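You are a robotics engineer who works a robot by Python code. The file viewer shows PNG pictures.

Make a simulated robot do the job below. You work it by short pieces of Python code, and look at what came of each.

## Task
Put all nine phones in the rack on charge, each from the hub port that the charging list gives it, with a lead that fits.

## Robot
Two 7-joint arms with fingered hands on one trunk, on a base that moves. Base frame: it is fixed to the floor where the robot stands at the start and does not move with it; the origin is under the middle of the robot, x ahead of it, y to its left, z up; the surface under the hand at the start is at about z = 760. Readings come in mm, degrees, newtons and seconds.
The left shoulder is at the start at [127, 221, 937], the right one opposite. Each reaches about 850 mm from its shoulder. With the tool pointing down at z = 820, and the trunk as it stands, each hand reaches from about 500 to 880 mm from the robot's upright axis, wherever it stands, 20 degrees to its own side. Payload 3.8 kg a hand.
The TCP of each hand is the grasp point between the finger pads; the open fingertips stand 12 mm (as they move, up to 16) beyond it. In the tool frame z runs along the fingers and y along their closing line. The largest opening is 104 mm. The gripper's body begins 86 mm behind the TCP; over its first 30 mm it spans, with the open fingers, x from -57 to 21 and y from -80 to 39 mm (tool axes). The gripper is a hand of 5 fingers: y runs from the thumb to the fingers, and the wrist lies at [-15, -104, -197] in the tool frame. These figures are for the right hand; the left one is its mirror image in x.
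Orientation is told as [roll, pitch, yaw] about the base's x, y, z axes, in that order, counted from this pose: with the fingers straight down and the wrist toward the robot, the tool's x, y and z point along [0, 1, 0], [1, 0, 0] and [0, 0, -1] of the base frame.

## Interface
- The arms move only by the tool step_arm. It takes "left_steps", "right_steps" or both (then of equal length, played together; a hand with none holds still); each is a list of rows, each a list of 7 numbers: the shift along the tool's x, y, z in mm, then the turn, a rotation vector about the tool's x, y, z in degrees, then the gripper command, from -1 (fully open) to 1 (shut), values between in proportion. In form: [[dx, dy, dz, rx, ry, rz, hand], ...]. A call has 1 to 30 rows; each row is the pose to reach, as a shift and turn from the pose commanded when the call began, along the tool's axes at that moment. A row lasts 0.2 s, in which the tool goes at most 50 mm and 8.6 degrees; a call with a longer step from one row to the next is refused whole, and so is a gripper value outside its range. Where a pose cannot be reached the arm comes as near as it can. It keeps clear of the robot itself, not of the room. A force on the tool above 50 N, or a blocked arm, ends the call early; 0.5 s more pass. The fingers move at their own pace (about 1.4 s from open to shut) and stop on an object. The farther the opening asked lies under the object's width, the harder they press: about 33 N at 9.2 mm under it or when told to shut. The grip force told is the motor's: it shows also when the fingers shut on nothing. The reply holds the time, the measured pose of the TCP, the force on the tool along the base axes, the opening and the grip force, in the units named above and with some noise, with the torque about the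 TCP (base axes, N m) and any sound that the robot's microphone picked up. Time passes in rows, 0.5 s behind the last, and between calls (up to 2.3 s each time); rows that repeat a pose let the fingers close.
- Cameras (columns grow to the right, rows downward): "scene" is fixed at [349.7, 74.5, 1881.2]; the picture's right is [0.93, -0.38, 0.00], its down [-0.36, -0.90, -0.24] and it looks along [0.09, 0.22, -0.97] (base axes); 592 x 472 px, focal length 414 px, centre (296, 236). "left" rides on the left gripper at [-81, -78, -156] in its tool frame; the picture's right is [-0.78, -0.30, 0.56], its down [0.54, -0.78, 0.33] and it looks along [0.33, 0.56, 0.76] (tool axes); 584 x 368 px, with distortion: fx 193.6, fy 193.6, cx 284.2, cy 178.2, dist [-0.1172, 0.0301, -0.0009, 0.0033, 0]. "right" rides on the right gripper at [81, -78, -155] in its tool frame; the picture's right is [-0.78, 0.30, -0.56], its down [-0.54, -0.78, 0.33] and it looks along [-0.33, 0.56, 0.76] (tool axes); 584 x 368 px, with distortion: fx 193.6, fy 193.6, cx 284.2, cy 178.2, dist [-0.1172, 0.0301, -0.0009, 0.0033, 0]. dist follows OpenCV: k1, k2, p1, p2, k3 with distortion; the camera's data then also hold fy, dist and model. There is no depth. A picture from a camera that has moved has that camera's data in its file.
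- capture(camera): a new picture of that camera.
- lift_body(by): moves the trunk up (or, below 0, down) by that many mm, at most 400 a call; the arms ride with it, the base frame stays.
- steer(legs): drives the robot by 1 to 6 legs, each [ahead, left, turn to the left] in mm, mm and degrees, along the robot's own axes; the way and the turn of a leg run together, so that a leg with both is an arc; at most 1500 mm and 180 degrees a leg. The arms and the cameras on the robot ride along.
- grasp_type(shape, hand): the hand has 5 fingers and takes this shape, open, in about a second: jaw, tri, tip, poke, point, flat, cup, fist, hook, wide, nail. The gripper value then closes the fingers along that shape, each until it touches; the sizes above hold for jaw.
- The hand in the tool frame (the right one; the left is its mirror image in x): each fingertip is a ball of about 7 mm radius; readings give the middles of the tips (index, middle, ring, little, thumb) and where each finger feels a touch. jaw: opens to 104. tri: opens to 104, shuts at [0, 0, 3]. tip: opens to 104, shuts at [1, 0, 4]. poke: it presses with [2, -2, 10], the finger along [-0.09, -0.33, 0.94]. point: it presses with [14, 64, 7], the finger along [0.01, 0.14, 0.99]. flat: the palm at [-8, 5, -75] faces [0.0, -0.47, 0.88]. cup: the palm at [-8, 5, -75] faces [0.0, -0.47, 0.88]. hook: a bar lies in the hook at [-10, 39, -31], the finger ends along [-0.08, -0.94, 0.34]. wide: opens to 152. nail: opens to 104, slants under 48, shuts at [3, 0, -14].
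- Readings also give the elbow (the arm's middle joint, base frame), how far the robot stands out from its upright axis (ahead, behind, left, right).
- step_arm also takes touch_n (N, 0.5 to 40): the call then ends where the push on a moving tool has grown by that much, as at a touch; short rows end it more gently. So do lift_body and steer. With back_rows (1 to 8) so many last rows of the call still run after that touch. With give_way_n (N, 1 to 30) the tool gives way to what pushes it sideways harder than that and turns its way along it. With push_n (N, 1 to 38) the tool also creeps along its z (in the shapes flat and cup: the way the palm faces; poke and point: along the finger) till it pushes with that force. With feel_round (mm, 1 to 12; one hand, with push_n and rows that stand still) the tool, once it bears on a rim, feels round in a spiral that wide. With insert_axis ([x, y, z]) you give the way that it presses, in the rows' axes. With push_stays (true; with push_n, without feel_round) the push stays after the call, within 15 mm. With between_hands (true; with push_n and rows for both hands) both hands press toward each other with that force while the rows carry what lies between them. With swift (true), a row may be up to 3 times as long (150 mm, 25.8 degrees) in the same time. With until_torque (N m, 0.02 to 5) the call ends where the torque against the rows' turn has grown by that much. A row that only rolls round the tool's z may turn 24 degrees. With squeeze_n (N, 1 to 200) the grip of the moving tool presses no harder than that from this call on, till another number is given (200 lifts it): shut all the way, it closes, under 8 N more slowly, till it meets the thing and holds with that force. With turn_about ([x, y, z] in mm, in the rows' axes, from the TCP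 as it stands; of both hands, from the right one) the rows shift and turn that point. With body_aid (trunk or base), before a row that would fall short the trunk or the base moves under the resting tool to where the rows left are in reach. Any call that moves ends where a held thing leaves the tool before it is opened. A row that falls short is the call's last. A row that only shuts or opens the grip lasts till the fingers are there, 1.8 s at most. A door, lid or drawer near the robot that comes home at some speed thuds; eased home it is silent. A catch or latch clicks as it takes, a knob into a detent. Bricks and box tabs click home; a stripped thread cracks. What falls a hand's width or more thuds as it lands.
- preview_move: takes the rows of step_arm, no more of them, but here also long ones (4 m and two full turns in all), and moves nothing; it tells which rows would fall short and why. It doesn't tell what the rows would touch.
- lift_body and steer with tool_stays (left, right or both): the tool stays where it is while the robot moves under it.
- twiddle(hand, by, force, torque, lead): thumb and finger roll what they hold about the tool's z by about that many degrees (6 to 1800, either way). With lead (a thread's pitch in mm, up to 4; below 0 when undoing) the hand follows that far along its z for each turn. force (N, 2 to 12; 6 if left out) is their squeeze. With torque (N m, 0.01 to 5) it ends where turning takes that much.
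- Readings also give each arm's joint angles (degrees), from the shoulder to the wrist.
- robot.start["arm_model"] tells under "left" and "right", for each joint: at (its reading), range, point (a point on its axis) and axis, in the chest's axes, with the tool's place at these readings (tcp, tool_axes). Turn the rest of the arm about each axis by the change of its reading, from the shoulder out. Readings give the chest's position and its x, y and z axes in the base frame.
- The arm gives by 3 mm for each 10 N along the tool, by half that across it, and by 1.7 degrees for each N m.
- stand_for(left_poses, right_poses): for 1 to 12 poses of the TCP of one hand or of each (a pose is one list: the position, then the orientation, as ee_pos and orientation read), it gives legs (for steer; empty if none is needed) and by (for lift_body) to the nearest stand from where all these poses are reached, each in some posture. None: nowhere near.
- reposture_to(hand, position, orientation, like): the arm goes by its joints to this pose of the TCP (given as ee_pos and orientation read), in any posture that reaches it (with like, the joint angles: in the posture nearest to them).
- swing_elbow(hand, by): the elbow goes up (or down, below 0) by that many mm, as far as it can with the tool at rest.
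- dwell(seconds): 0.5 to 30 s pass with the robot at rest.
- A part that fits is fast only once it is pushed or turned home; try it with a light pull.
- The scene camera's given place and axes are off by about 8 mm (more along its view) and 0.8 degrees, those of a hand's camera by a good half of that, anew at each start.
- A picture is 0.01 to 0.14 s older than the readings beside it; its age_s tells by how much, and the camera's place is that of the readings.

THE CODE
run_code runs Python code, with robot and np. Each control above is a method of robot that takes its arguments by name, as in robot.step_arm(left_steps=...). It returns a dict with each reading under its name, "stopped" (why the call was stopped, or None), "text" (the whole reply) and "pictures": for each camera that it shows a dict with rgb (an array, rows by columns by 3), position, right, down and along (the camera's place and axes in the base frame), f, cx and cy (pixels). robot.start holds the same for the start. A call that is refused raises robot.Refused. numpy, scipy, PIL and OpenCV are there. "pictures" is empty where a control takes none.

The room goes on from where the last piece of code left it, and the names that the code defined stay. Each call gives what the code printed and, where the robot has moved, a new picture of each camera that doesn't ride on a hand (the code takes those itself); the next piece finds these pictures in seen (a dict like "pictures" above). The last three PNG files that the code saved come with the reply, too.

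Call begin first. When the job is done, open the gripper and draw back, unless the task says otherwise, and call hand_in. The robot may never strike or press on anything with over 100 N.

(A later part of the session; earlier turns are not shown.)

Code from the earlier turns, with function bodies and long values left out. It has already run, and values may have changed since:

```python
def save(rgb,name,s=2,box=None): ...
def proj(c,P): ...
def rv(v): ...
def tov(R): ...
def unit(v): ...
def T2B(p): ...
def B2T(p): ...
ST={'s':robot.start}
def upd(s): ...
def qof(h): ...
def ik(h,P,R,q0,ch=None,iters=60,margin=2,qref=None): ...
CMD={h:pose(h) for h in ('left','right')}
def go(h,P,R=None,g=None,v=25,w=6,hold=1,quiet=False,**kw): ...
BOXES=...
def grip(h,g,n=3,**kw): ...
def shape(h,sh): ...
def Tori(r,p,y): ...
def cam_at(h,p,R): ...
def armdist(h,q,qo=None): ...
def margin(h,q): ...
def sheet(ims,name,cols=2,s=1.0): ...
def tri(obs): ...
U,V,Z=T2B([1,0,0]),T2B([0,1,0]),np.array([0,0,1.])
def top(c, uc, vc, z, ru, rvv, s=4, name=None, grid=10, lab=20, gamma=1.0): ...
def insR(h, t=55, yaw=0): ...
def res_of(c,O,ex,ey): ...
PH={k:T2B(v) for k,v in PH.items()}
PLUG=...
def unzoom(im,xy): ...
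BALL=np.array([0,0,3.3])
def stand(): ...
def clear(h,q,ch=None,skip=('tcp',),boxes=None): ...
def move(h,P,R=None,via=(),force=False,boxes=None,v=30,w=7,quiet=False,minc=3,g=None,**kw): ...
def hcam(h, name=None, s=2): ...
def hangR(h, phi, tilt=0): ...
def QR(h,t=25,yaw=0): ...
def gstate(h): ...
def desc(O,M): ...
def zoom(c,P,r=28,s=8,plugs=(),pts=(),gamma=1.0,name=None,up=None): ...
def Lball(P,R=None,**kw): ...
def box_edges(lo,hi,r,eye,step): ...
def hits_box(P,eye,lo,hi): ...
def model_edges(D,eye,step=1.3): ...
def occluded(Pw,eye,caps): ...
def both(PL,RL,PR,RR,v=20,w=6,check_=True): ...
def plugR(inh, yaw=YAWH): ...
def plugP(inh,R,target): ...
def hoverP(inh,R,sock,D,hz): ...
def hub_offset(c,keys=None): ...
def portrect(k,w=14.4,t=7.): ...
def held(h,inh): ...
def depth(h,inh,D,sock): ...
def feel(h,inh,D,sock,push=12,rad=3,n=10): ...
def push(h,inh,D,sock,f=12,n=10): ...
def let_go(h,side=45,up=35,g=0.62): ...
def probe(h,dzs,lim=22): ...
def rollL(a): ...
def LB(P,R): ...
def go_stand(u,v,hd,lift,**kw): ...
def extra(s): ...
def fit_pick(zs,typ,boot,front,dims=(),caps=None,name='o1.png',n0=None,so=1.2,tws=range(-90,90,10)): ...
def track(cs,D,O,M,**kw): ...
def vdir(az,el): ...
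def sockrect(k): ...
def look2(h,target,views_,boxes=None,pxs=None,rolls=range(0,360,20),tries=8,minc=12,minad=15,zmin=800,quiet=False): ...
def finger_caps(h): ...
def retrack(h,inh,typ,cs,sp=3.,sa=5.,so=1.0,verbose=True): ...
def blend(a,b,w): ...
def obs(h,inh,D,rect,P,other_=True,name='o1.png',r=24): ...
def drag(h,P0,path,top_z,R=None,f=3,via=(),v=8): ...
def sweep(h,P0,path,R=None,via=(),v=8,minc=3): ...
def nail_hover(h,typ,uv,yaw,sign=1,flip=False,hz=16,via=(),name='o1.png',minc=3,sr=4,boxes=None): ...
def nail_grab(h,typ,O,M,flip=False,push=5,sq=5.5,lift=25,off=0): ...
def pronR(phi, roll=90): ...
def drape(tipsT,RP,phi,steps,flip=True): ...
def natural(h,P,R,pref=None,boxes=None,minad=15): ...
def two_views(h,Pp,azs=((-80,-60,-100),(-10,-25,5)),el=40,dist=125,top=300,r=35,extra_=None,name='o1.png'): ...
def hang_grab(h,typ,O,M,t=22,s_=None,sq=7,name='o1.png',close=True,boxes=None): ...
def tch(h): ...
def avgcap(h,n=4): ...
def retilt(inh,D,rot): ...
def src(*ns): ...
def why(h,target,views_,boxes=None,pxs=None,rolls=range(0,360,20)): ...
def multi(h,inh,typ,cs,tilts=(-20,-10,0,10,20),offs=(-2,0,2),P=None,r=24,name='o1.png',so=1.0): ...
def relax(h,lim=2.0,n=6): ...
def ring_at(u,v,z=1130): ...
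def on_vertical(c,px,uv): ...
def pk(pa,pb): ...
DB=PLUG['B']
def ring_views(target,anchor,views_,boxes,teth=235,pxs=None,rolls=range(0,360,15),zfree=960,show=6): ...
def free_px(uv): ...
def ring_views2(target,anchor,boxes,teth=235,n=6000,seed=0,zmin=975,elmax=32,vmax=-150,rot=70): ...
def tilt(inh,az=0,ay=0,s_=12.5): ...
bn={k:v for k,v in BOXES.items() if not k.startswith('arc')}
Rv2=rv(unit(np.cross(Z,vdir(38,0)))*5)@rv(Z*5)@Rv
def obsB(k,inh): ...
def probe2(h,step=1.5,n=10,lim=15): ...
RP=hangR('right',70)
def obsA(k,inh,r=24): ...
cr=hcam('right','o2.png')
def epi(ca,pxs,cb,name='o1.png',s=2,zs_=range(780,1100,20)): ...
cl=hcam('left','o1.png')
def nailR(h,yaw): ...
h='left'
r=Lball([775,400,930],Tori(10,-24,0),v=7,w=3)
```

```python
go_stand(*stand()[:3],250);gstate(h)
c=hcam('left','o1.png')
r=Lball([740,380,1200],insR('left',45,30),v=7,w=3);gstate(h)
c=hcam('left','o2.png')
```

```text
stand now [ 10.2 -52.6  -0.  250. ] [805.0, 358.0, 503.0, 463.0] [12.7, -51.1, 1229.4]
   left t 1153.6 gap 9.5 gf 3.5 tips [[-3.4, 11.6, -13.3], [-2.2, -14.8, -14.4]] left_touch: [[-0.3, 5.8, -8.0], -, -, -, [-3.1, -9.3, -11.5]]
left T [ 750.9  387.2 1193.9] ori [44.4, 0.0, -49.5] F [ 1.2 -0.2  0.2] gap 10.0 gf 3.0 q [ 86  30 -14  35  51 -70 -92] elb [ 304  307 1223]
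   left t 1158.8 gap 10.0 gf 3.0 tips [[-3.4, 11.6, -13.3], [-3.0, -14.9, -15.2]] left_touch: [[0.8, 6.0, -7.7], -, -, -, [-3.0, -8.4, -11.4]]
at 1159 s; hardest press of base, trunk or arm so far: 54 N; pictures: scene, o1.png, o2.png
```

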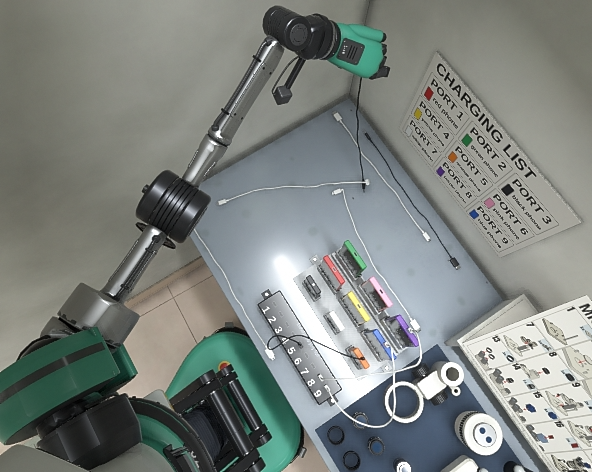

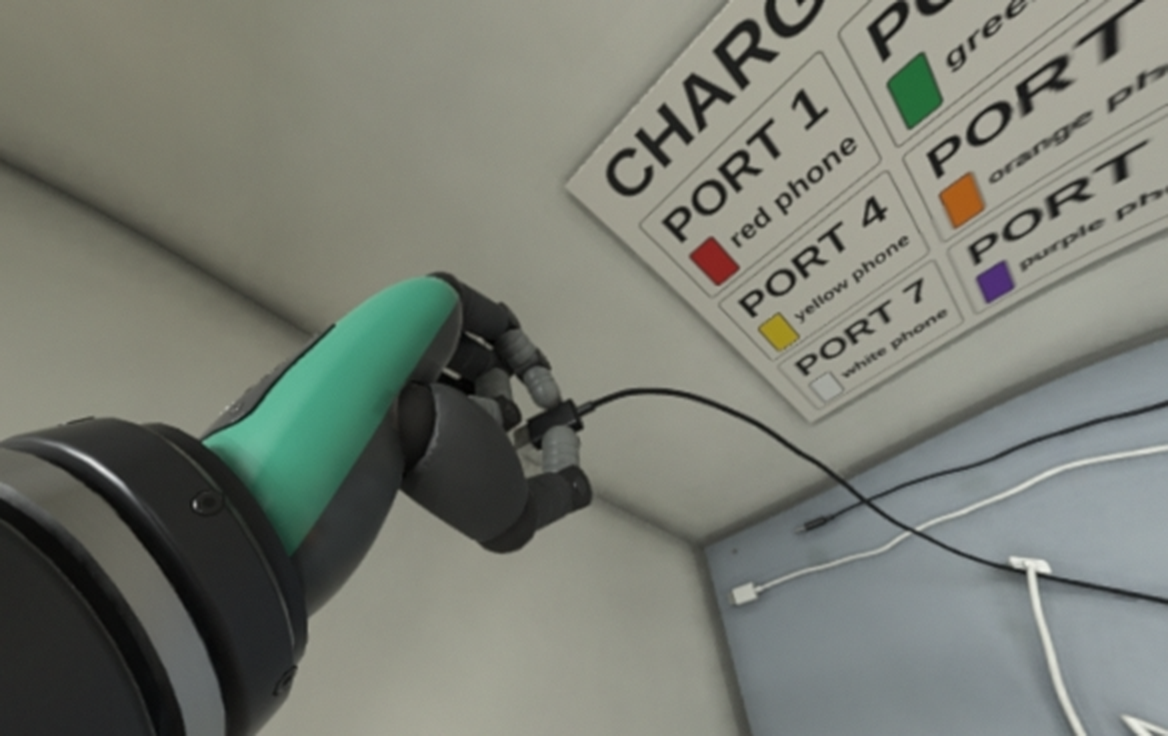

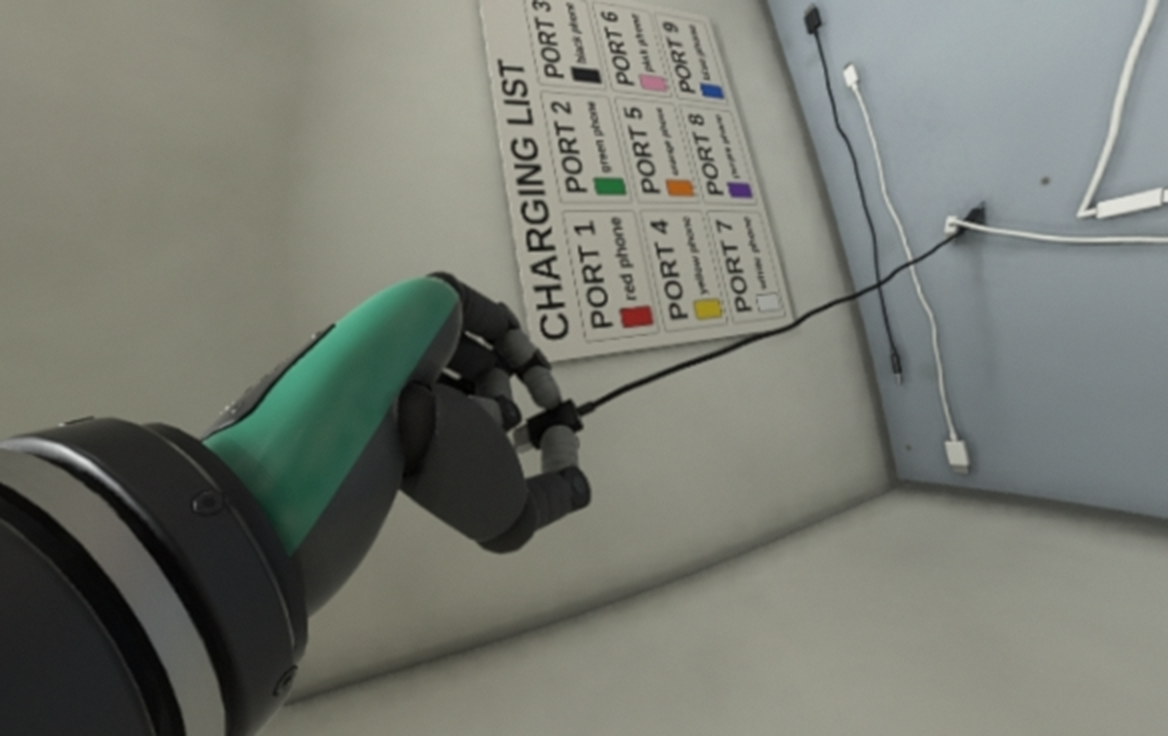

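```python
r=Lball([680,385,1235],insR('left',45,40),v=7,w=3);gstate(h)
upd(robot.dwell(seconds=1))
c=hcam('left','o1.png')
```

```text
left T [ 688.8  391.8 1226. ] ori [45.4, 0.1, -39.7] F [-0.2 -0.2  0.1] gap 10.0 gf 3.1 q [ 72  38 -12  68  46 -79 -69] elb [ 272  344 1165]
   left t 1162.0 gap 10.0 gf 3.1 tips [[-3.4, 11.6, -13.3], [-3.0, -14.9, -15.2]] left_touch: [[0.3, 5.9, -8.0], -, -, -, [-1.9, -9.1, -12.1]]
at 1163 s; hardest press of base, trunk or arm so far: 54 N; pictures: scene, o1.png
```

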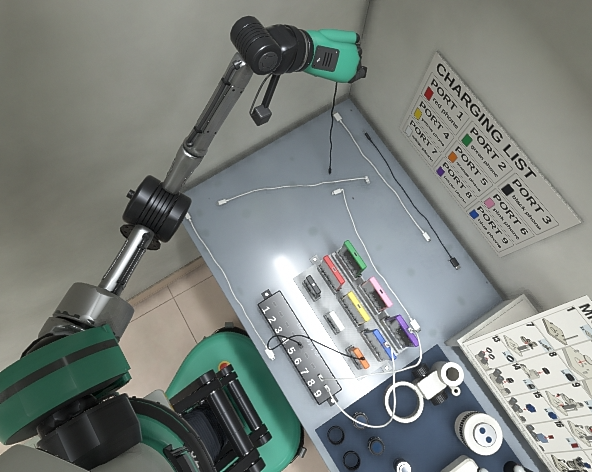

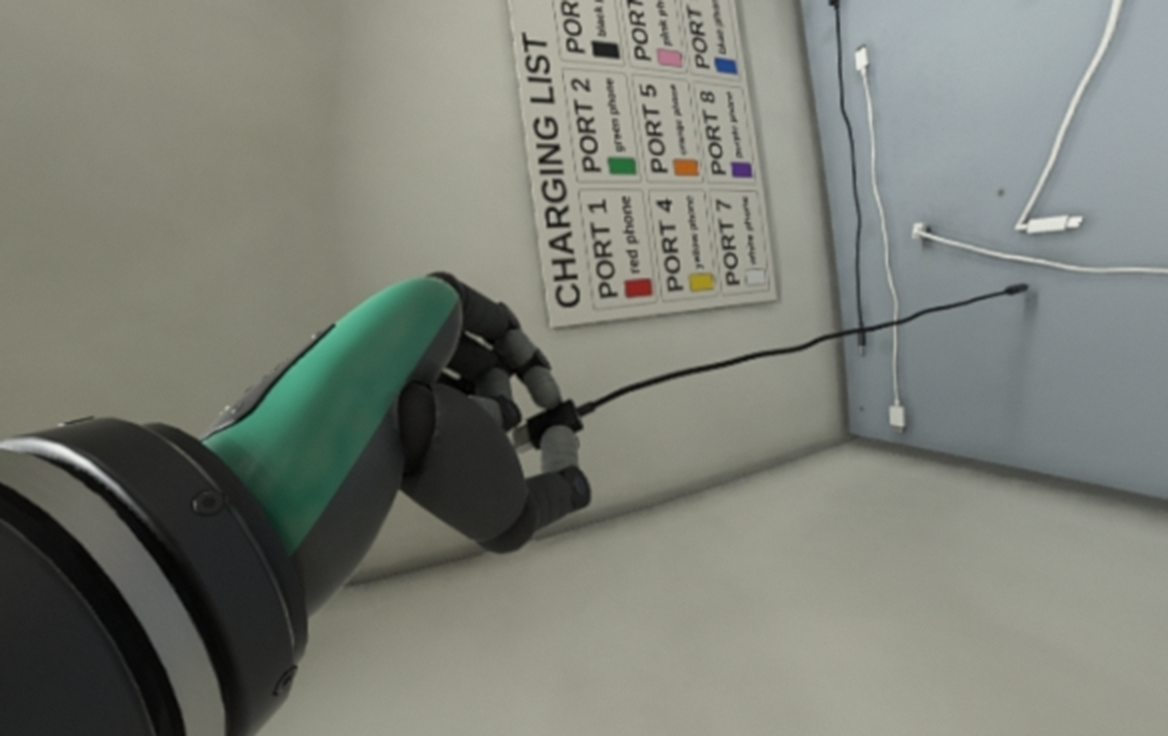

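```python
r=Lball([650,310,1260],insR('left',50,45),v=10,w=4)
go_stand(-100,-53,0,250);gstate(h)
r=Lball([490,250,1290],pronR(10),v=12,w=5);gstate(h)
def ring_look():
    global RP,cl,cr
    RP=hangR('right',60)
    if ST['s']['right_shape']!='tip': shape('right','tip')
    grip('right',-0.3,1)
    Pc0=T2B([490,250,1130])
    move('right',Pc0-RP[:,2]*90,RP,via=[(T2B([380,-100,1180]),RP)])
    upd(robot.dwell(seconds=2))
    cl=hcam('left');cr=hcam('right')
    sheet([top(cl,490,250,1130,60,60,s=5,grid=10),top(cr,490,250,1130,60,60,s=5,grid=10)],'o1.png')
ring_look()
```

```text
left T [ 659.   315.6 1252. ] ori [50.1, -0.3, -34.4] F [ 0.1  0.5 -0.7] gap 10.0 gf 3.6 q [ 67  37 -15  89  37 -84 -51] elb [ 268  337 1144]
  stand now [-98.4 -56.    0.1 250. ] [668.0, 391.0, 464.0, 463.0] [-93.4, -74.3, 1230.1]
   left t 1169.6 gap 10.0 gf 2.6 tips [[-3.4, 11.6, -13.3], [-3.0, -14.9, -15.2]] left_touch: [[1.3, 5.8, -8.3], -, -, -, [-2.7, -9.4, -11.6]]
left T [ 503.7  251.1 1293.4] ori [90.1, 0.1, -69.6] F [ 0.4  0.1 -0.9] gap 10.1 gf 3.0 q [ 37  46   2 112  68 -48 -96] elb [  67  381 1073]
   left t 1172.5 gap 10.1 gf 3.0 tips [[-3.4, 11.6, -13.3], [-3.0, -14.9, -15.2]] left_touch: [[0.9, 5.9, -7.9], -, -, -, [-2.4, -9.5, -12.2]]
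right T [ 440.1  172.1 1131.3] ori [89.9, -0.3, -19.6] F [ 0.   0.2 -0.1] gap 67.2 gf 0.0 q [ 42  -4 -59  93 -36 -50 148] elb [ 121 -228 1010]
at 1180 s; hardest press of base, trunk or arm so far: 54 N; pictures: scene, o1.png
```

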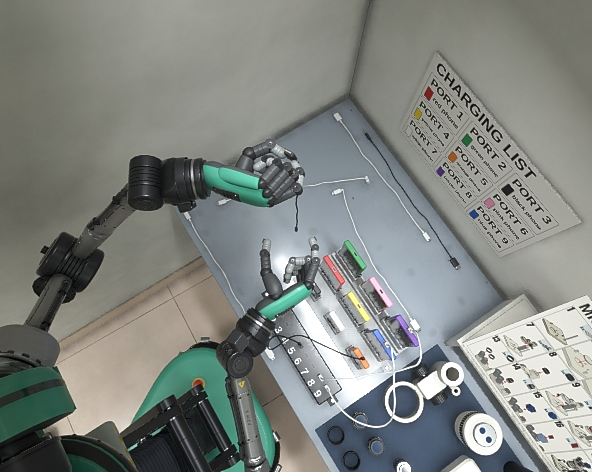

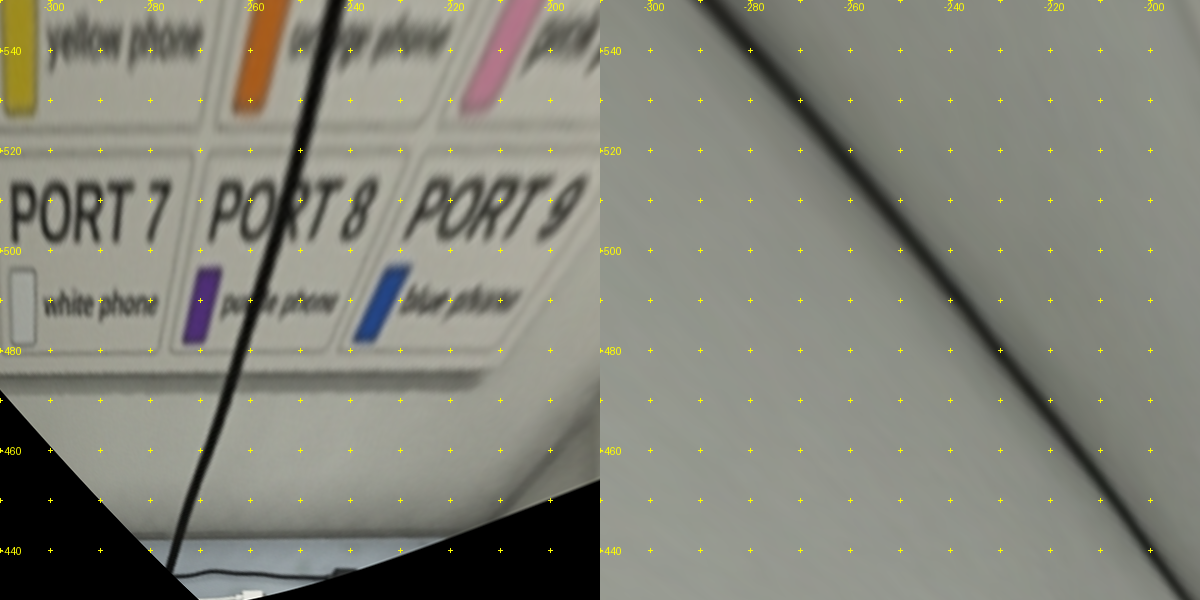

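```python
ring_at(509,253)
gstate('left')
ok=drape([460,180,1140],RP,-30,[(60,125,60),(115,50,15),(110,-40,-30),(42,-100,-75)]);print(ok);gstate('left');gstate('right')
cl=hcam('left','o2.png')
```

```text
right T [ 518.4  267.5 1130.6] ori [90.2, 0.3, -19.4] F [ 0.1 -0.   0.2] gap 67.2 gf 0.0 q [ 64 -23 -66  48 -38 -41 172] elb [ 163 -136 1108]
   right t 1185.9 gap 0.0 gf 3.2 tips [[1.2, 3.5, 4.0], [0.5, -7.9, 2.7]] None
   left t 1185.9 gap 10.1 gf 3.5 tips [[-3.4, 11.6, -13.3], [-3.0, -14.9, -15.2]] left_touch: [[0.1, 6.2, -7.9], -, -, -, [-2.1, -9.3, -12.0]]
left T [ 503.5  225.9 1267.3] ori [90.1, -30.1, -109.5] F [-0.6  0.5 -0.3] gap 10.1 gf 2.6 q [  44   31   10   82  118  -71 -122] elb [ 116  320 1056]
right T [ 461.   178.9 1140.3] ori [90.0, 0.2, -19.4] F [-0.8  0.5  1.6] gap 0.0 gf 3.4 q [ 57   0 -71  88 -28 -55 162] elb [ 176 -246 1059]
  hands apart 142 max 158
left T [ 531.1  273.  1190. ] ori [90.9, -74.9, -110.5] F [ 0.4 -0.2 -0.9] gap 10.1 gf 2.6 q [  34   20   19   76  127  -58 -105] elb [  93  276 1003]
right T [ 459.7  179.5 1140. ] ori [90.1, 0.2, -19.4] F [-0.7 -0.1 -0.1] gap 0.0 gf 2.8 q [ 57   0 -71  89 -28 -55 162] elb [ 176 -246 1059]
  hands apart 128 max 136
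left T [ 527.8  268.3 1100.1] ori [-90.2, -60.0, 70.6] F [-0.5  0.3  0. ] gap 10.1 gf 3.1 q [ 18   8  20  87 131 -33 -81] elb [ 32 219 952]
right T [ 459.8  179.5 1140. ] ori [90.1, 0.2, -19.4] F [-0.6  0.5 -0.5] gap 0.0 gf 2.8 q [ 57   0 -71  89 -28 -55 162] elb [ 176 -246 1059]
  hands apart 119 max 123
left T [ 495.7  208.9 1038.5] ori [-90.1, -15.0, 70.8] F [-0.3  0.8 -0.3] gap 10.1 gf 3.0 q [  2  12   2 107 139  10 -51] elb [-50 226 938]
right T [ 459.8  179.5 1140. ] ori [90.1, 0.2, -19.4] F [-0.5  1.3 -0.2] gap 0.0 gf 2.6 q [ 57   0 -71  89 -28 -55 162] elb [ 176 -246 1059]
  hands apart 112 max 114
True
   left t 1194.5 gap 10.1 gf 3.0 tips [[-3.4, 11.6, -13.3], [-3.0, -14.9, -15.2]] left_touch: [[0.5, 5.6, -8.0], -, -, -, [-1.3, -9.2, -11.6]]
   right t 1194.5 gap 0.0 gf 2.6 tips [[1.2, 3.5, 4.0], [-0.8, -6.7, 2.3]] None
at 1195 s; hardest press of base, trunk or arm so far: 54 N; pictures: scene, o1.png, o2.png
```

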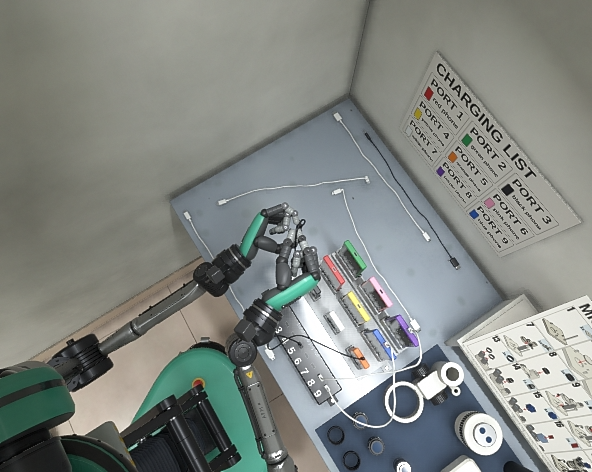

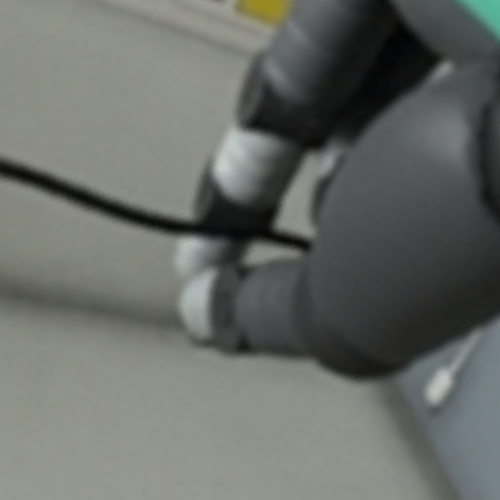

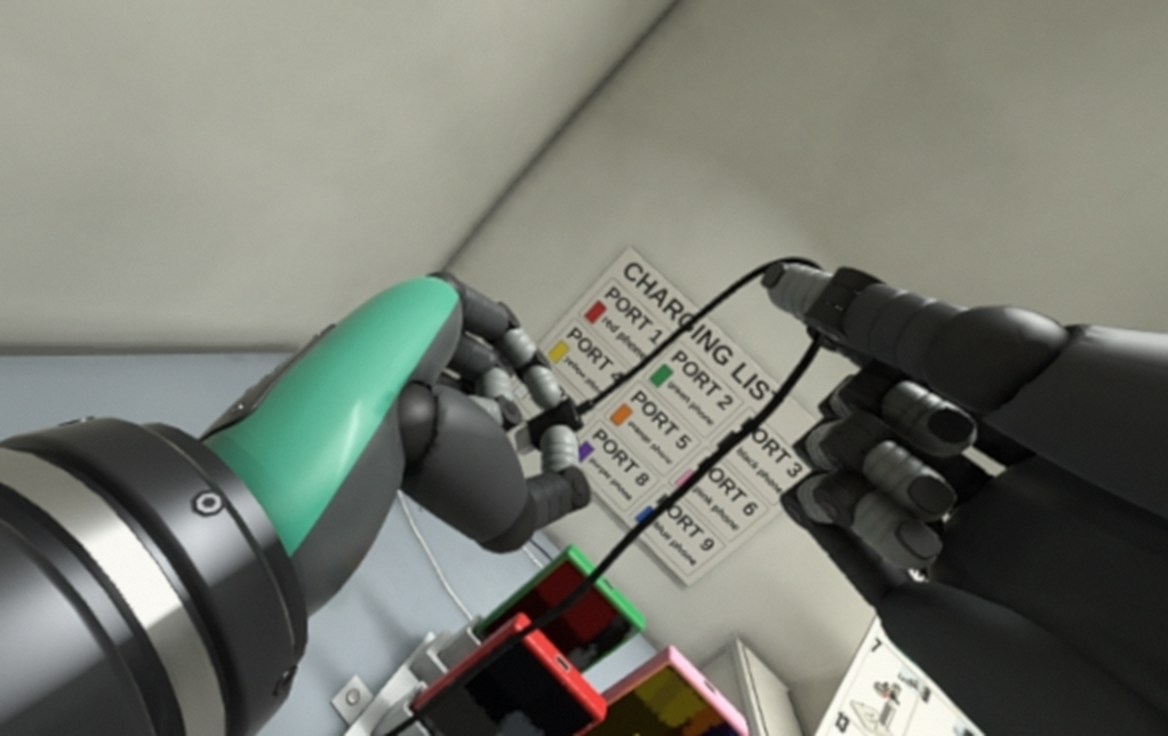

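```python
def unhand(ring=(415,225,1215)):
    global cl,cr
    grip('left',0.45,3)
    p,R=CMD['left'];s=go('left',p-R[:,2]*40-Z*10+V*10,v=10,quiet=True)
    if s['stopped']: go('left',p-R[:,2]*40-Z*10+V*10,v=10,quiet=True)
    go('left',CMD['left'][0]-U*50+V*55-Z*15,v=15,quiet=True)
    shape('left','tip');grip('left',0.45,1)
    move('right',T2B([430,170,1215]),RP,v=10)
    natural('left',T2B([370,320,990]),QR('left',25,-20))
    move('right',T2B(ring),RP,v=8)
    upd(robot.dwell(seconds=2.5))
    cl=hcam('left','o2.png');cr=hcam('right')
unhand()
Pp=T2B([402,199,940])
zs=two_views('left',Pp,top=300)
```

```text
right T [ 430.4  168.4 1215.3] ori [90.0, 0.2, -19.4] F [ 0.3 -0.2 -0.4] gap 0.0 gf 3.1 q [ 61   1 -66  99 -19 -64 153] elb [ 185 -252 1078]
left T [369.4 319.5 990.3] ori [-25.1, 0.0, -9.3] F [ 0.7  0.4 -0.8] gap 30.2 gf 0.0 q [ 15  52  11  94  85 -84 -11] elb [  -4  402 1060]
right T [ 418.2  223.3 1214.5] ori [90.1, 0.2, -19.4] F [-0.3 -0.8  0.1] gap 0.0 gf 3.0 q [ 72  -6 -76  90 -16 -68 164] elb [ 201 -217 1129]
   view (-80, 40, 125, (480, 120))
   view (-10, 40, 125, (390, 160))
at 1216 s; hardest press of base, trunk or arm so far: 54 N; pictures: scene, o2.png, o1.png
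```

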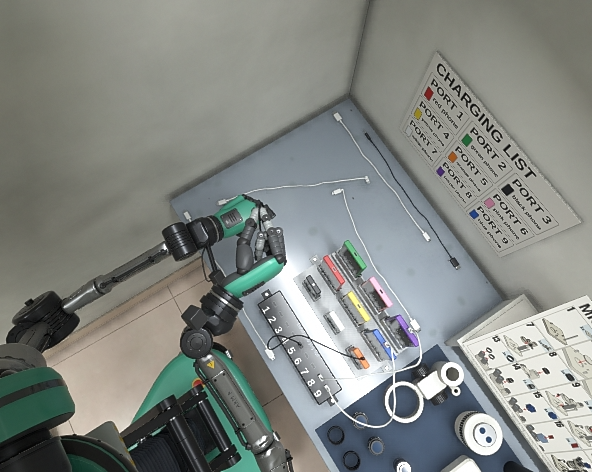

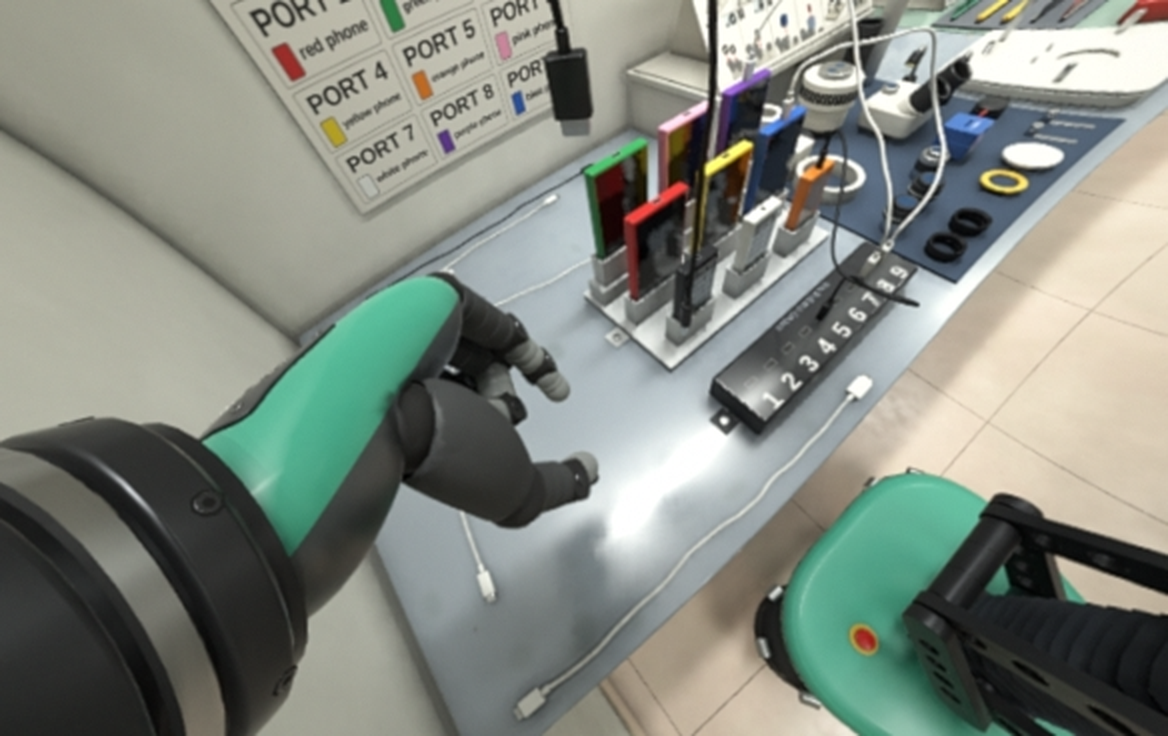

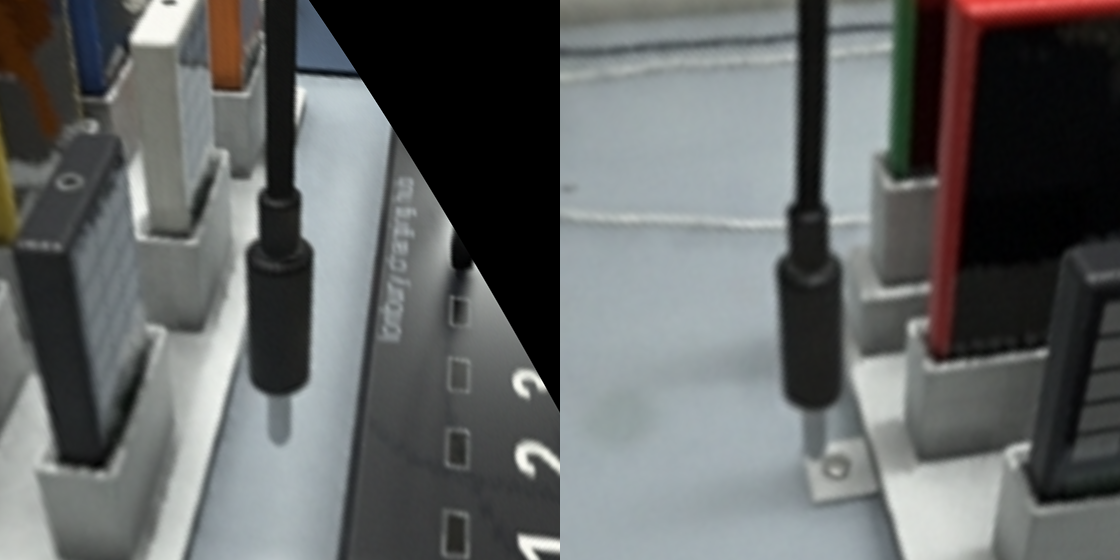

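```python
def fitB(zs,L):
    pts={n:tri([unzoom(zs[0],a),unzoom(zs[1],(b[0]-560,b[1]))]) for n,a,b in L}
    for n,(P,e) in pts.items(): print('  ',n,B2T(P).round(1),e)
    cs=[z.zinfo[0] for z in zs]
    d=unit(pts['tip'][0]-pts['boot'][0]);n=unit(U-d*(U@d));M0=np.array([d,np.cross(n,d),n]).T
    O,M,Os,_=track(cs,DB,pts['front'][0],M0,iters=(1.5,1.,1.),sp=1.);desc(O,M)
    sheet([zoom(c_,O-M[:,0]*8,28,9,[(DB,o_,M)],gamma=.7) for c_,o_ in zip(cs,Os)],'o1.png');return O,M
O,M=fitB(zs,[('boot',(280,197),(809,212)),('front',(279,374),(812,392)),('tip',(279,438),(815,452))])
```

```text
boot [400.9 202.3 953.3] [4.2, 2.9]
   front [400.8 202.2 924.4] [3.6, 3.0]
   tip [400.9 202.1 911.7] [2.7, 2.4]
  track inl 0.72 offs [1.4 1.1] moved 1.9 [-0.1 -0.1  0. ] {}
  plug O [400.  203.6 925.3] axis [ 0.002 -0.004 -1.   ] normal yaw 0.1
at 1216 s; hardest press of base, trunk or arm so far: 54 N; pictures: o1.png
```

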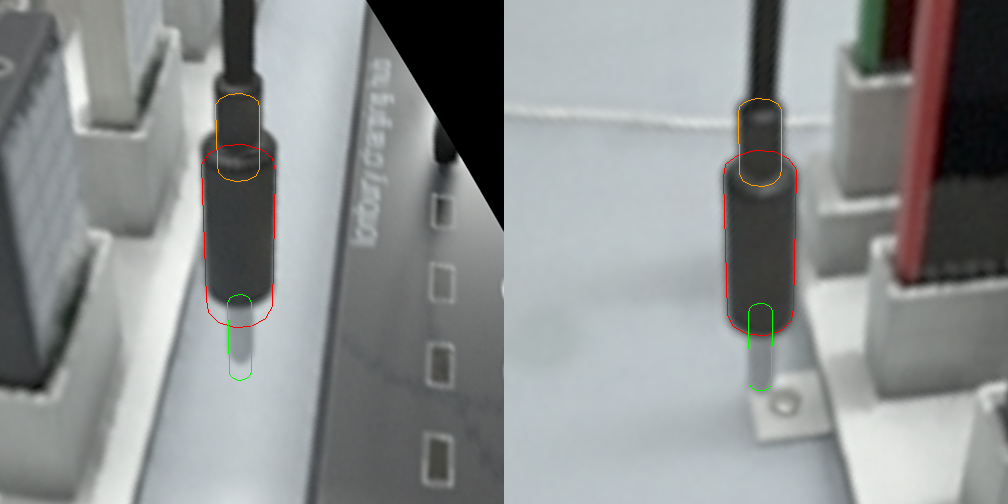

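```python
def settle(h,P,typ,O,M,n=4,maxw=4):
    for w in range(maxw):
        Os=[]
        for k in range(n):
            upd(robot.dwell(seconds=0.5));c=hcam(h);O2,M2,_,_=track([c],PLUG[typ],O,M,sp=6.,sa=1.,so=0.01,iters=(5.,3.,2.,1.),verbose=False);Os.append(proj(c,O2)[0])
        amp=np.ptp(Os,axis=0);print('  swing px',amp.round(1))
        if amp.max()<1.2: return True
        upd(robot.dwell(seconds=6))
    return False
settle('left',O,'B',O,M)
c_b=hcam('left')
zs=two_views('left',O+Z*12,top=300,azs=((-80,-60,-100),))
zs=[zs[0],zoom(c_b,O+Z*12,35,8)];sheet(zs,'o1.png')
```

```text
swing px [0.1 0.3]
   view (-80, 40, 125, (480, 120))
at 1220 s; hardest press of base, trunk or arm so far: 54 N; pictures: scene, o1.png
```

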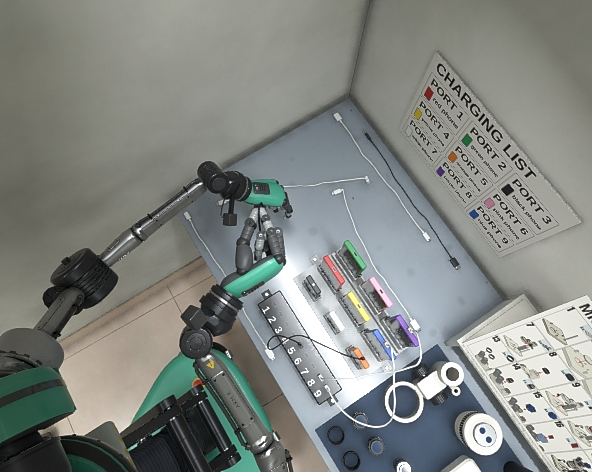

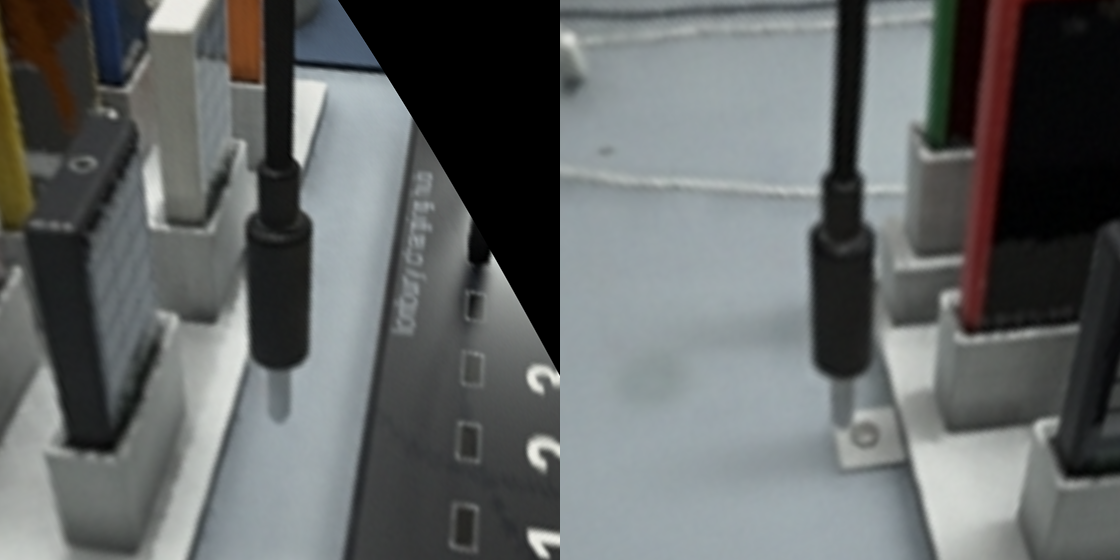

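```python
O,M=fitB(zs,[('boot',(279,168),(842,180)),('front',(279,350),(842,360)),('tip',(279,415),(843,422))])
inhB=hang_grab('left','B',O,M,t=20,s_=11.0,sq=6,name='o2.png')
```

```text
boot [399.9 203.2 953.1] [1.4, 1.0]
   front [399.9 203.  923.9] [1.2, 1.0]
   tip [400.  202.9 911.2] [0.9, 0.8]
  track inl 0.82 offs [1.  1.4] moved 3.0 [-0.   0.1  0.2] {}
  plug O [398.9 204.5 926.3] axis [-0.002 -0.003 -1.   ] normal yaw 0.0
  track inl 0.78 offs [0.] moved 2.9 [ 0.  -2.  -0.1] {}
   left t 1226.8 gap 4.9 gf 5.7 tips [[-0.9, 9.4, 3.9], [-0.1, -9.0, 3.3]] left_touch: [[0.0, 4.5, 4.3], -, -, -, [-0.4, -3.9, 3.2]]
  inh [ 4.1  1.2 11.8] ball along axis 9.4 across 1.0
at 1228 s; hardest press of base, trunk or arm so far: 54 N; pictures: scene, o1.png, o2.png
```

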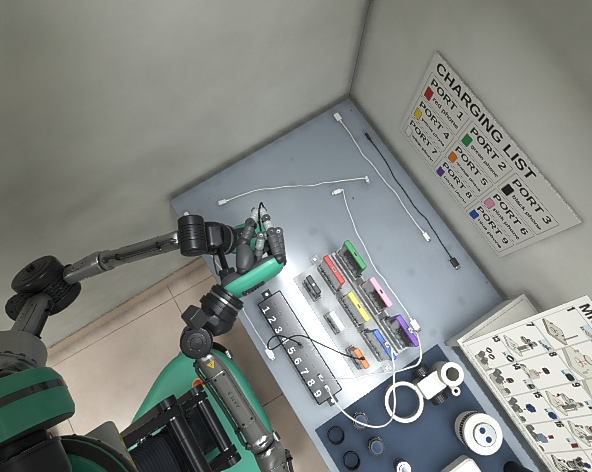

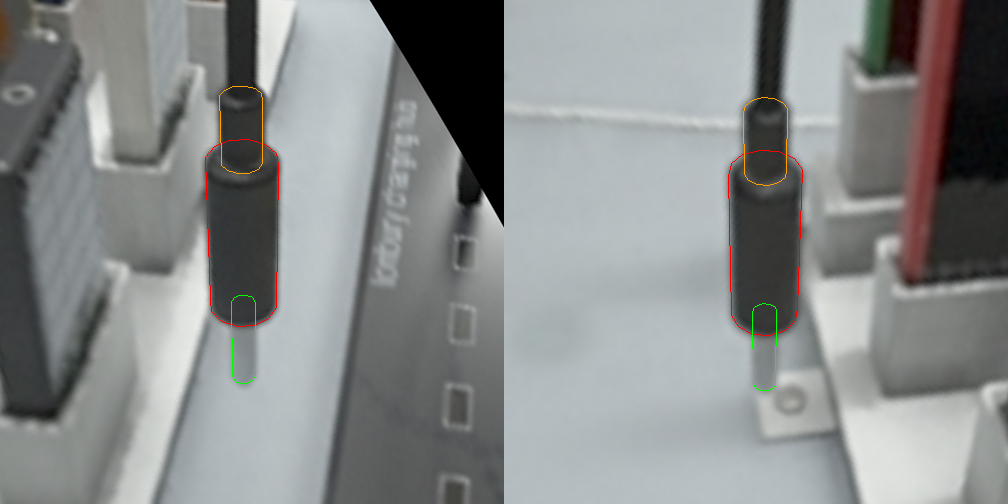

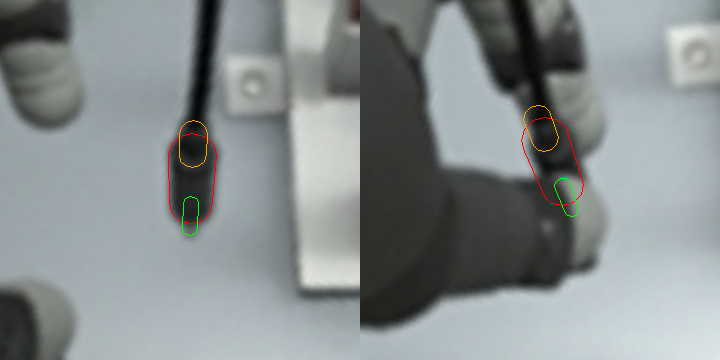

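```python
RL=plugR(inhB,15);Ph=hoverP(inhB,RL,PH['white'],DB,6)
ql,e=ik('left',Ph,RL,qof('left'));print(ql.round(),e,clear('left',ik('left',Ph-Z*18,RL,ql)[0],boxes=bn))
def ring_views3(target,anchor,ql,boxes,teth=240,n=40000,seed=0,ur=(230,520),vr=(-300,-20),zr=(900,1100),elmax=32,rot=75,zfree=965,azr=(15,100)):
    rng=np.random.default_rng(seed);h='right';q0=np.array([10,35,-30,120,-10,-20,135.]);R0=hangR('right',65);c=[];cr=hcam('right')
    for i in range(n):
        t=[rng.uniform(*ur),rng.uniform(*vr),rng.uniform(*zr)];P=T2B(t)
        if np.linalg.norm(P-anchor)>teth or (t[2]<zfree and t[0]>300): continue
        R=hangR('right',rng.uniform(0,100))@rv([0,rng.uniform(-35,35),0])@rv([0,0,rng.uniform(-100,100)])
        a=np.linalg.norm(tov(R0.T@R))
        if a>rot: continue
        cc=dict(cr);cc.update(cam_at(h,P,R));d=target-cc['position'];dist=np.linalg.norm(d)
        if d@cc['along']<0.4*dist: continue
        el=np.degrees(np.arcsin(-d[2]/dist));uv=proj(cc,target)[0];az=np.degrees(np.arctan2(*B2T(d)[1::-1]))
        if el>elmax or el<8 or not azr[0]<az<azr[1] or not free_px(uv) or not free_px(proj(cc,target+Z*25)[0]) or not free_px(proj(cc,target-Z*12)[0]): continue
        e1=unit(np.cross(d,Z));e2=unit(np.cross(d,e1));r=res_of(cc,target,e1,e2)
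        c.append((r[0]**.6*r[1]**.4,P,R,round(a),round(el),round(az),round(dist),uv.round()))
    c.sort(key=lambda x:-x[0]);out=[]
    for x in c[:250]:
        q,e=ik(h,x[1],x[2],q0,iters=30)
        if e>.5: continue
        cl=clear(h,q,skip=(),boxes=boxes);ad=armdist(h,q,ql)
        if cl[0]<0 or ad<15 or margin(h,q)<4: continue
        out.append(x);print('  ',round(x[0],2),B2T(x[1]).round(),x[3:],cl,round(ad),round(margin(h,q)),round(x[2][2,0],2))
        if len(out)>=8: break
    return out
bx=dict(BOXES);bx['leg8']=([360,-125,800],[430,-75,950])
cv_=ring_views3(PH['white']+Z*6,PH['white']+Z*45,ql,bx)
```

```text
[ 35.  19. -35.  99.  16. -77.  59.] 0.047082582429070124 (13, 'h2-row2')
   2.07 [ 445. -216.  992.] (67, 31, 37, 297, array([ 33., 334.])) (0, 'thumb-arc9') 124 27 0.55
   1.32 [ 428. -185.  992.] (69, 31, 28, 289, array([ 91., 303.])) (13, 'thumb-arc9') 120 26 0.52
   1.23 [ 512. -197. 1006.] (74, 27, 55, 306, array([ 70., 257.])) (8, 'thumb-arc9') 152 46 0.29
   1.15 [ 505. -168. 1017.] (63, 29, 53, 301, array([116., 313.])) (0, 'tcp-arc8') 141 42 0.47
   1.12 [ 470. -193. 1017.] (62, 30, 45, 320, array([107., 310.])) (17, 'thumb-arc9') 145 33 0.51
   0.97 [ 445. -208. 1019.] (64, 18, 48, 348, array([128., 321.])) (3, 'thumb-arc9') 154 21 0.47
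   0.95 [ 417. -120. 1005.] (55, 30, 18, 293, array([213., 338.])) (9, 'h2-arc9') 84 11 0.78
   0.86 [ 406. -146.  996.] (71, 24, 24, 308, array([150., 269.])) (18, 'tcp-arc9') 102 25 0.4
at 1228 s; hardest press of base, trunk or arm so far: 54 N; pictures: none, as the robot has not moved
```

```python
RP=hangR('right',65);BX=dict(BOXES)
def no_arcs():
    for k in list(BOXES):
        if k.startswith(('arc','loop','leg')): ARCS[k]=BOXES.pop(k)
ARCS={};no_arcs()
r=both(CMD['left'][0]+Z*15,CMD['left'][1],T2B([430,110,1200]),RP,v=12)
if r: r=both(T2B([420,150,975]),RL,T2B([405,5,1165]),RP,v=14)
if r: r=both(T2B([440,45,965]),RL,T2B([365,-120,1105]),RP,v=14)
if r: r=both(hoverP(inhB,RL,PH['white'],DB,30),RL,T2B([400,-180,1075]),RP,v=10)
gstate('left')
if r: r=both(hoverP(inhB,RL,PH['white'],DB,10),RL,T2B([441,-198,1018]),Rv2,v=8,w=5)
gstate('left');gstate('right')
def obsB(k,inh,r=26,dz=18):
    c=avgcap('left',2);c2=avgcap('right',4);O,M=held('left',inh)
    sheet([zoom(c2,PH[k]+Z*dz,r,11,[(DB,O,M)],[sockrect(k)],gamma=.6),zoom(c2,PH[k]+Z*dz,r,11,gamma=.6),zoom(c,O-M[:,0]*15,18,16,[(DB,O,M)],gamma=.6,up=U)],'o1.png',3);return c,c2
c,c2=obsB('white',inhB);save(c2['rgb'],'o2.png',2)
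```

```text
left T [399.8 203.8 953.8] ori [-20.1, 0.1, 10.6] F [-0.6 -0.8  0.3] gap 5.9 gf 5.9 q [ 14  48  -6 113  54 -69  29] elb [  -1  381 1035]
right T [ 427.7  109.1 1200.1] ori [90.0, -0.1, -14.3] F [0.9 0.5 0.1] gap 0.0 gf 3.0 q [ 61  17 -67 110 -12 -57 155] elb [ 181 -330 1084]
  hands apart 265 max 275
left T [420.1 148.8 975.5] ori [-20.1, 1.8, 25.5] F [-0.2 -0.5 -0.9] gap 5.9 gf 6.5 q [ 25  39 -17 116  35 -81  52] elb [  40  344 1017]
right T [ 403.7    5.7 1165.2] ori [90.0, -0.1, -14.3] F [-0.7  0.7  0.2] gap 0.0 gf 3.4 q [ 44  34 -56 126 -12 -49 150] elb [ 112 -416 1041]
  hands apart 238 max 261
left T [440.4  44.  965.1] ori [-20.0, 1.8, 25.5] F [-0.7  0.3 -0.4] gap 5.4 gf 5.7 q [ 34  26 -31 110  22 -85  59] elb [  90  282 1005]
right T [ 362.1 -120.2 1104.4] ori [89.9, -0.1, -14.1] F [ 0.7 -0.4  0.1] gap 0.0 gf 3.2 q [  5  50 -26 137 -13 -26 147] elb [ -37 -492 1031]
  hands apart 229 max 237
left T [466.1   8.9 938.4] ori [-20.1, 1.8, 25.4] F [-0.1  0.9 -0.6] gap 6.3 gf 6.2 q [ 37  20 -35 101  18 -80  60] elb [ 105  252 1002]
right T [ 400.7 -181.4 1075.5] ori [90.0, 0.0, -14.7] F [-0.4  0.2  1.2] gap 0.0 gf 2.8 q [  0  53 -17 126  -8 -13 146] elb [ -48 -500 1038]
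  hands apart 243 max 242
   left t 1238.4 gap 6.3 gf 6.2 tips [[-1.1, 8.3, 3.7], [-0.5, -9.8, 2.3]] left_touch: [[-0.9, 3.8, 3.4], -, -, -, [-0.7, -3.9, 2.5]]
left T [467.    9.4 920.6] ori [-20.0, 1.8, 25.4] F [-0.8  0.8  0.4] gap 5.2 gf 6.4 q [ 35  20 -35  99  17 -78  60] elb [ 100  249 1001]
right T [ 441.5 -198.2 1018.5] ori [58.3, -57.2, -22.3] F [ 0.3 -0.4  0.6] gap 0.0 gf 2.7 q [ -7   2  -1 114 -72  11 104] elb [ -93 -285  934]
  hands apart 231 max 241
   left t 1242.0 gap 5.2 gf 6.4 tips [[-1.1, 8.3, 3.7], [-0.5, -9.8, 2.3]] left_touch: [[-0.9, 4.7, 2.7], -, -, -, [-1.1, -4.1, 2.0]]
   right t 1242.0 gap 0.0 gf 2.7 tips [[1.2, 3.5, 4.0], [-0.1, -7.8, 2.8]] None
at 1242 s; hardest press of base, trunk or arm so far: 54 N; pictures: scene, o1.png, o2.png
```

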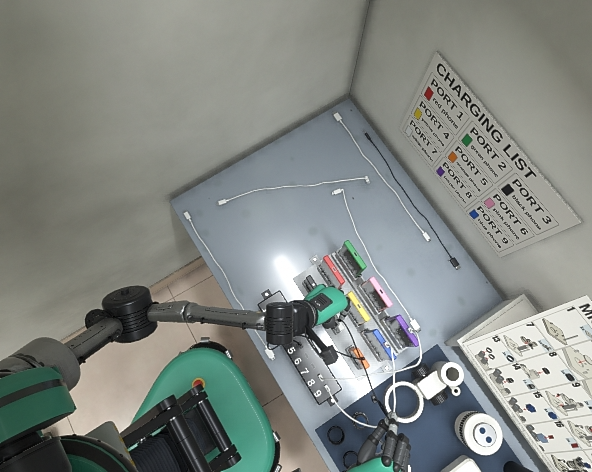

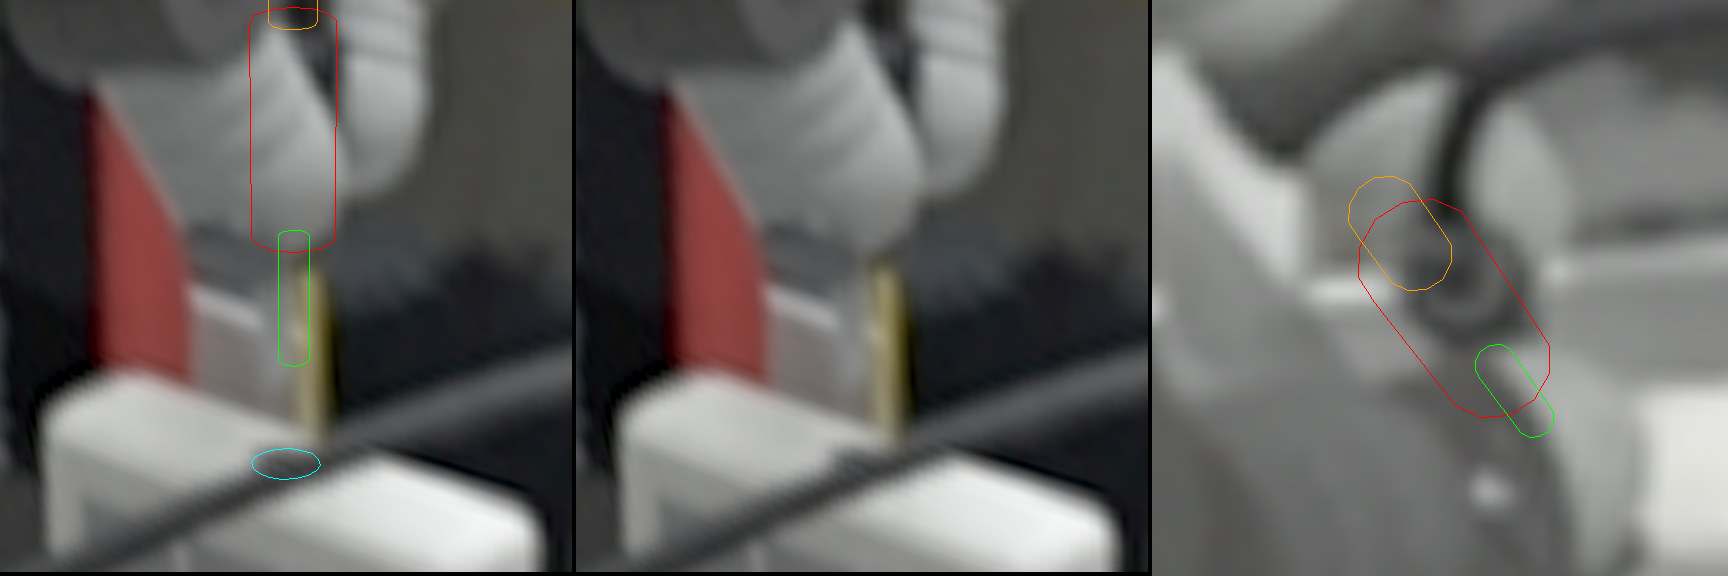

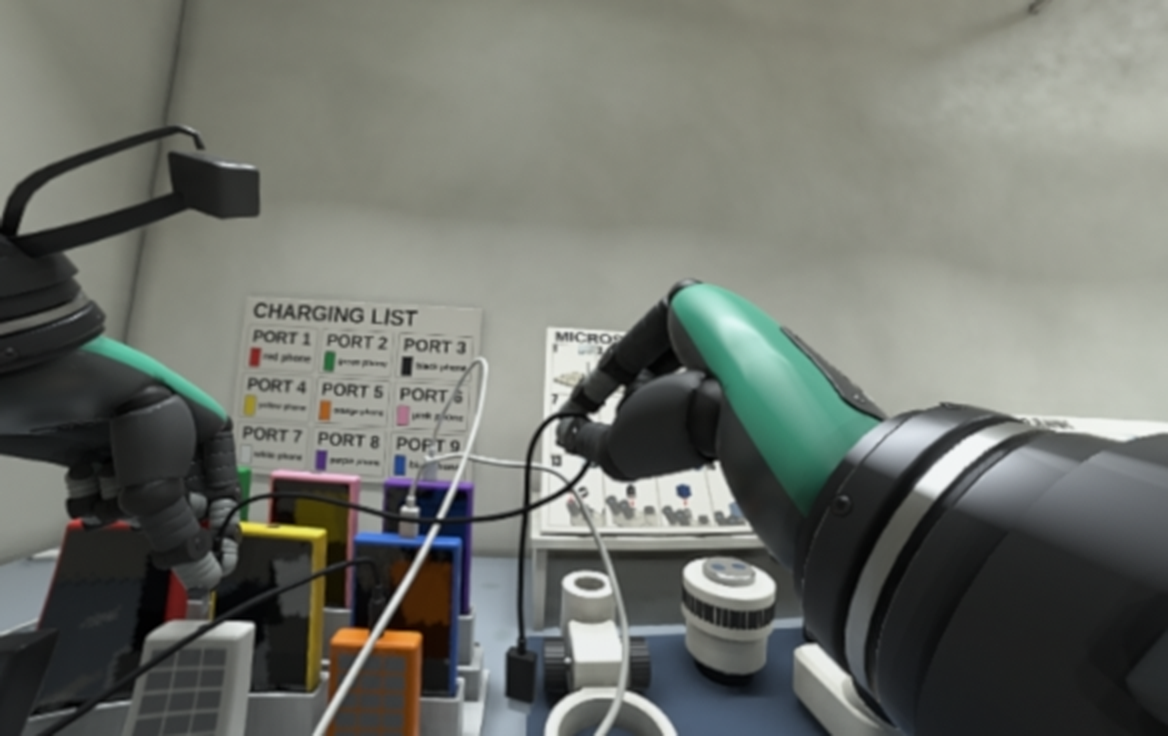

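```python
h='left'
grip(h,1.0,3,squeeze_n=14)
inhB2=(inhB[0]+inhB[1][:,0]*3.3-inhB[1][:,1]*1.3,inhB[1]);inhB2=tilt(inhB2,7,0,12.5)
print('across',(inhB2[0]-BALL)@inhB2[1][:,1],(inhB[0]-BALL)@inhB[1][:,1])
RL=plugR(inhB2,15)
r=both(hoverP(inhB2,RL,PH['white'],DB,4),RL,T2B([441,-195,995]),Rv2,v=4,w=3)
gstate(h)
c,c2=obsB('white',inhB2)
```

```text
across -0.32918199456086616 0.9978210091066764
left T [466.3   9.9 917.5] ori [-27.0, 1.9, 25.1] F [0.1 0.2 0.7] gap 0.0 gf 6.0 q [ 31  21 -32 101  20 -71  60] elb [ 83 259 992]
right T [ 440.4 -195.9  995.5] ori [58.2, -57.1, -22.2] F [-0.9  0.3 -1. ] gap 0.0 gf 3.2 q [ -8  -1   0 110 -61  14  91] elb [ -94 -266  932]
  hands apart 222 max 229
   left t 1247.9 gap 0.0 gf 6.0 tips [[-3.0, 2.6, 4.1], [1.0, -4.0, 3.4]] None
at 1248 s; hardest press of base, trunk or arm so far: 54 N; pictures: scene, o1.png
```

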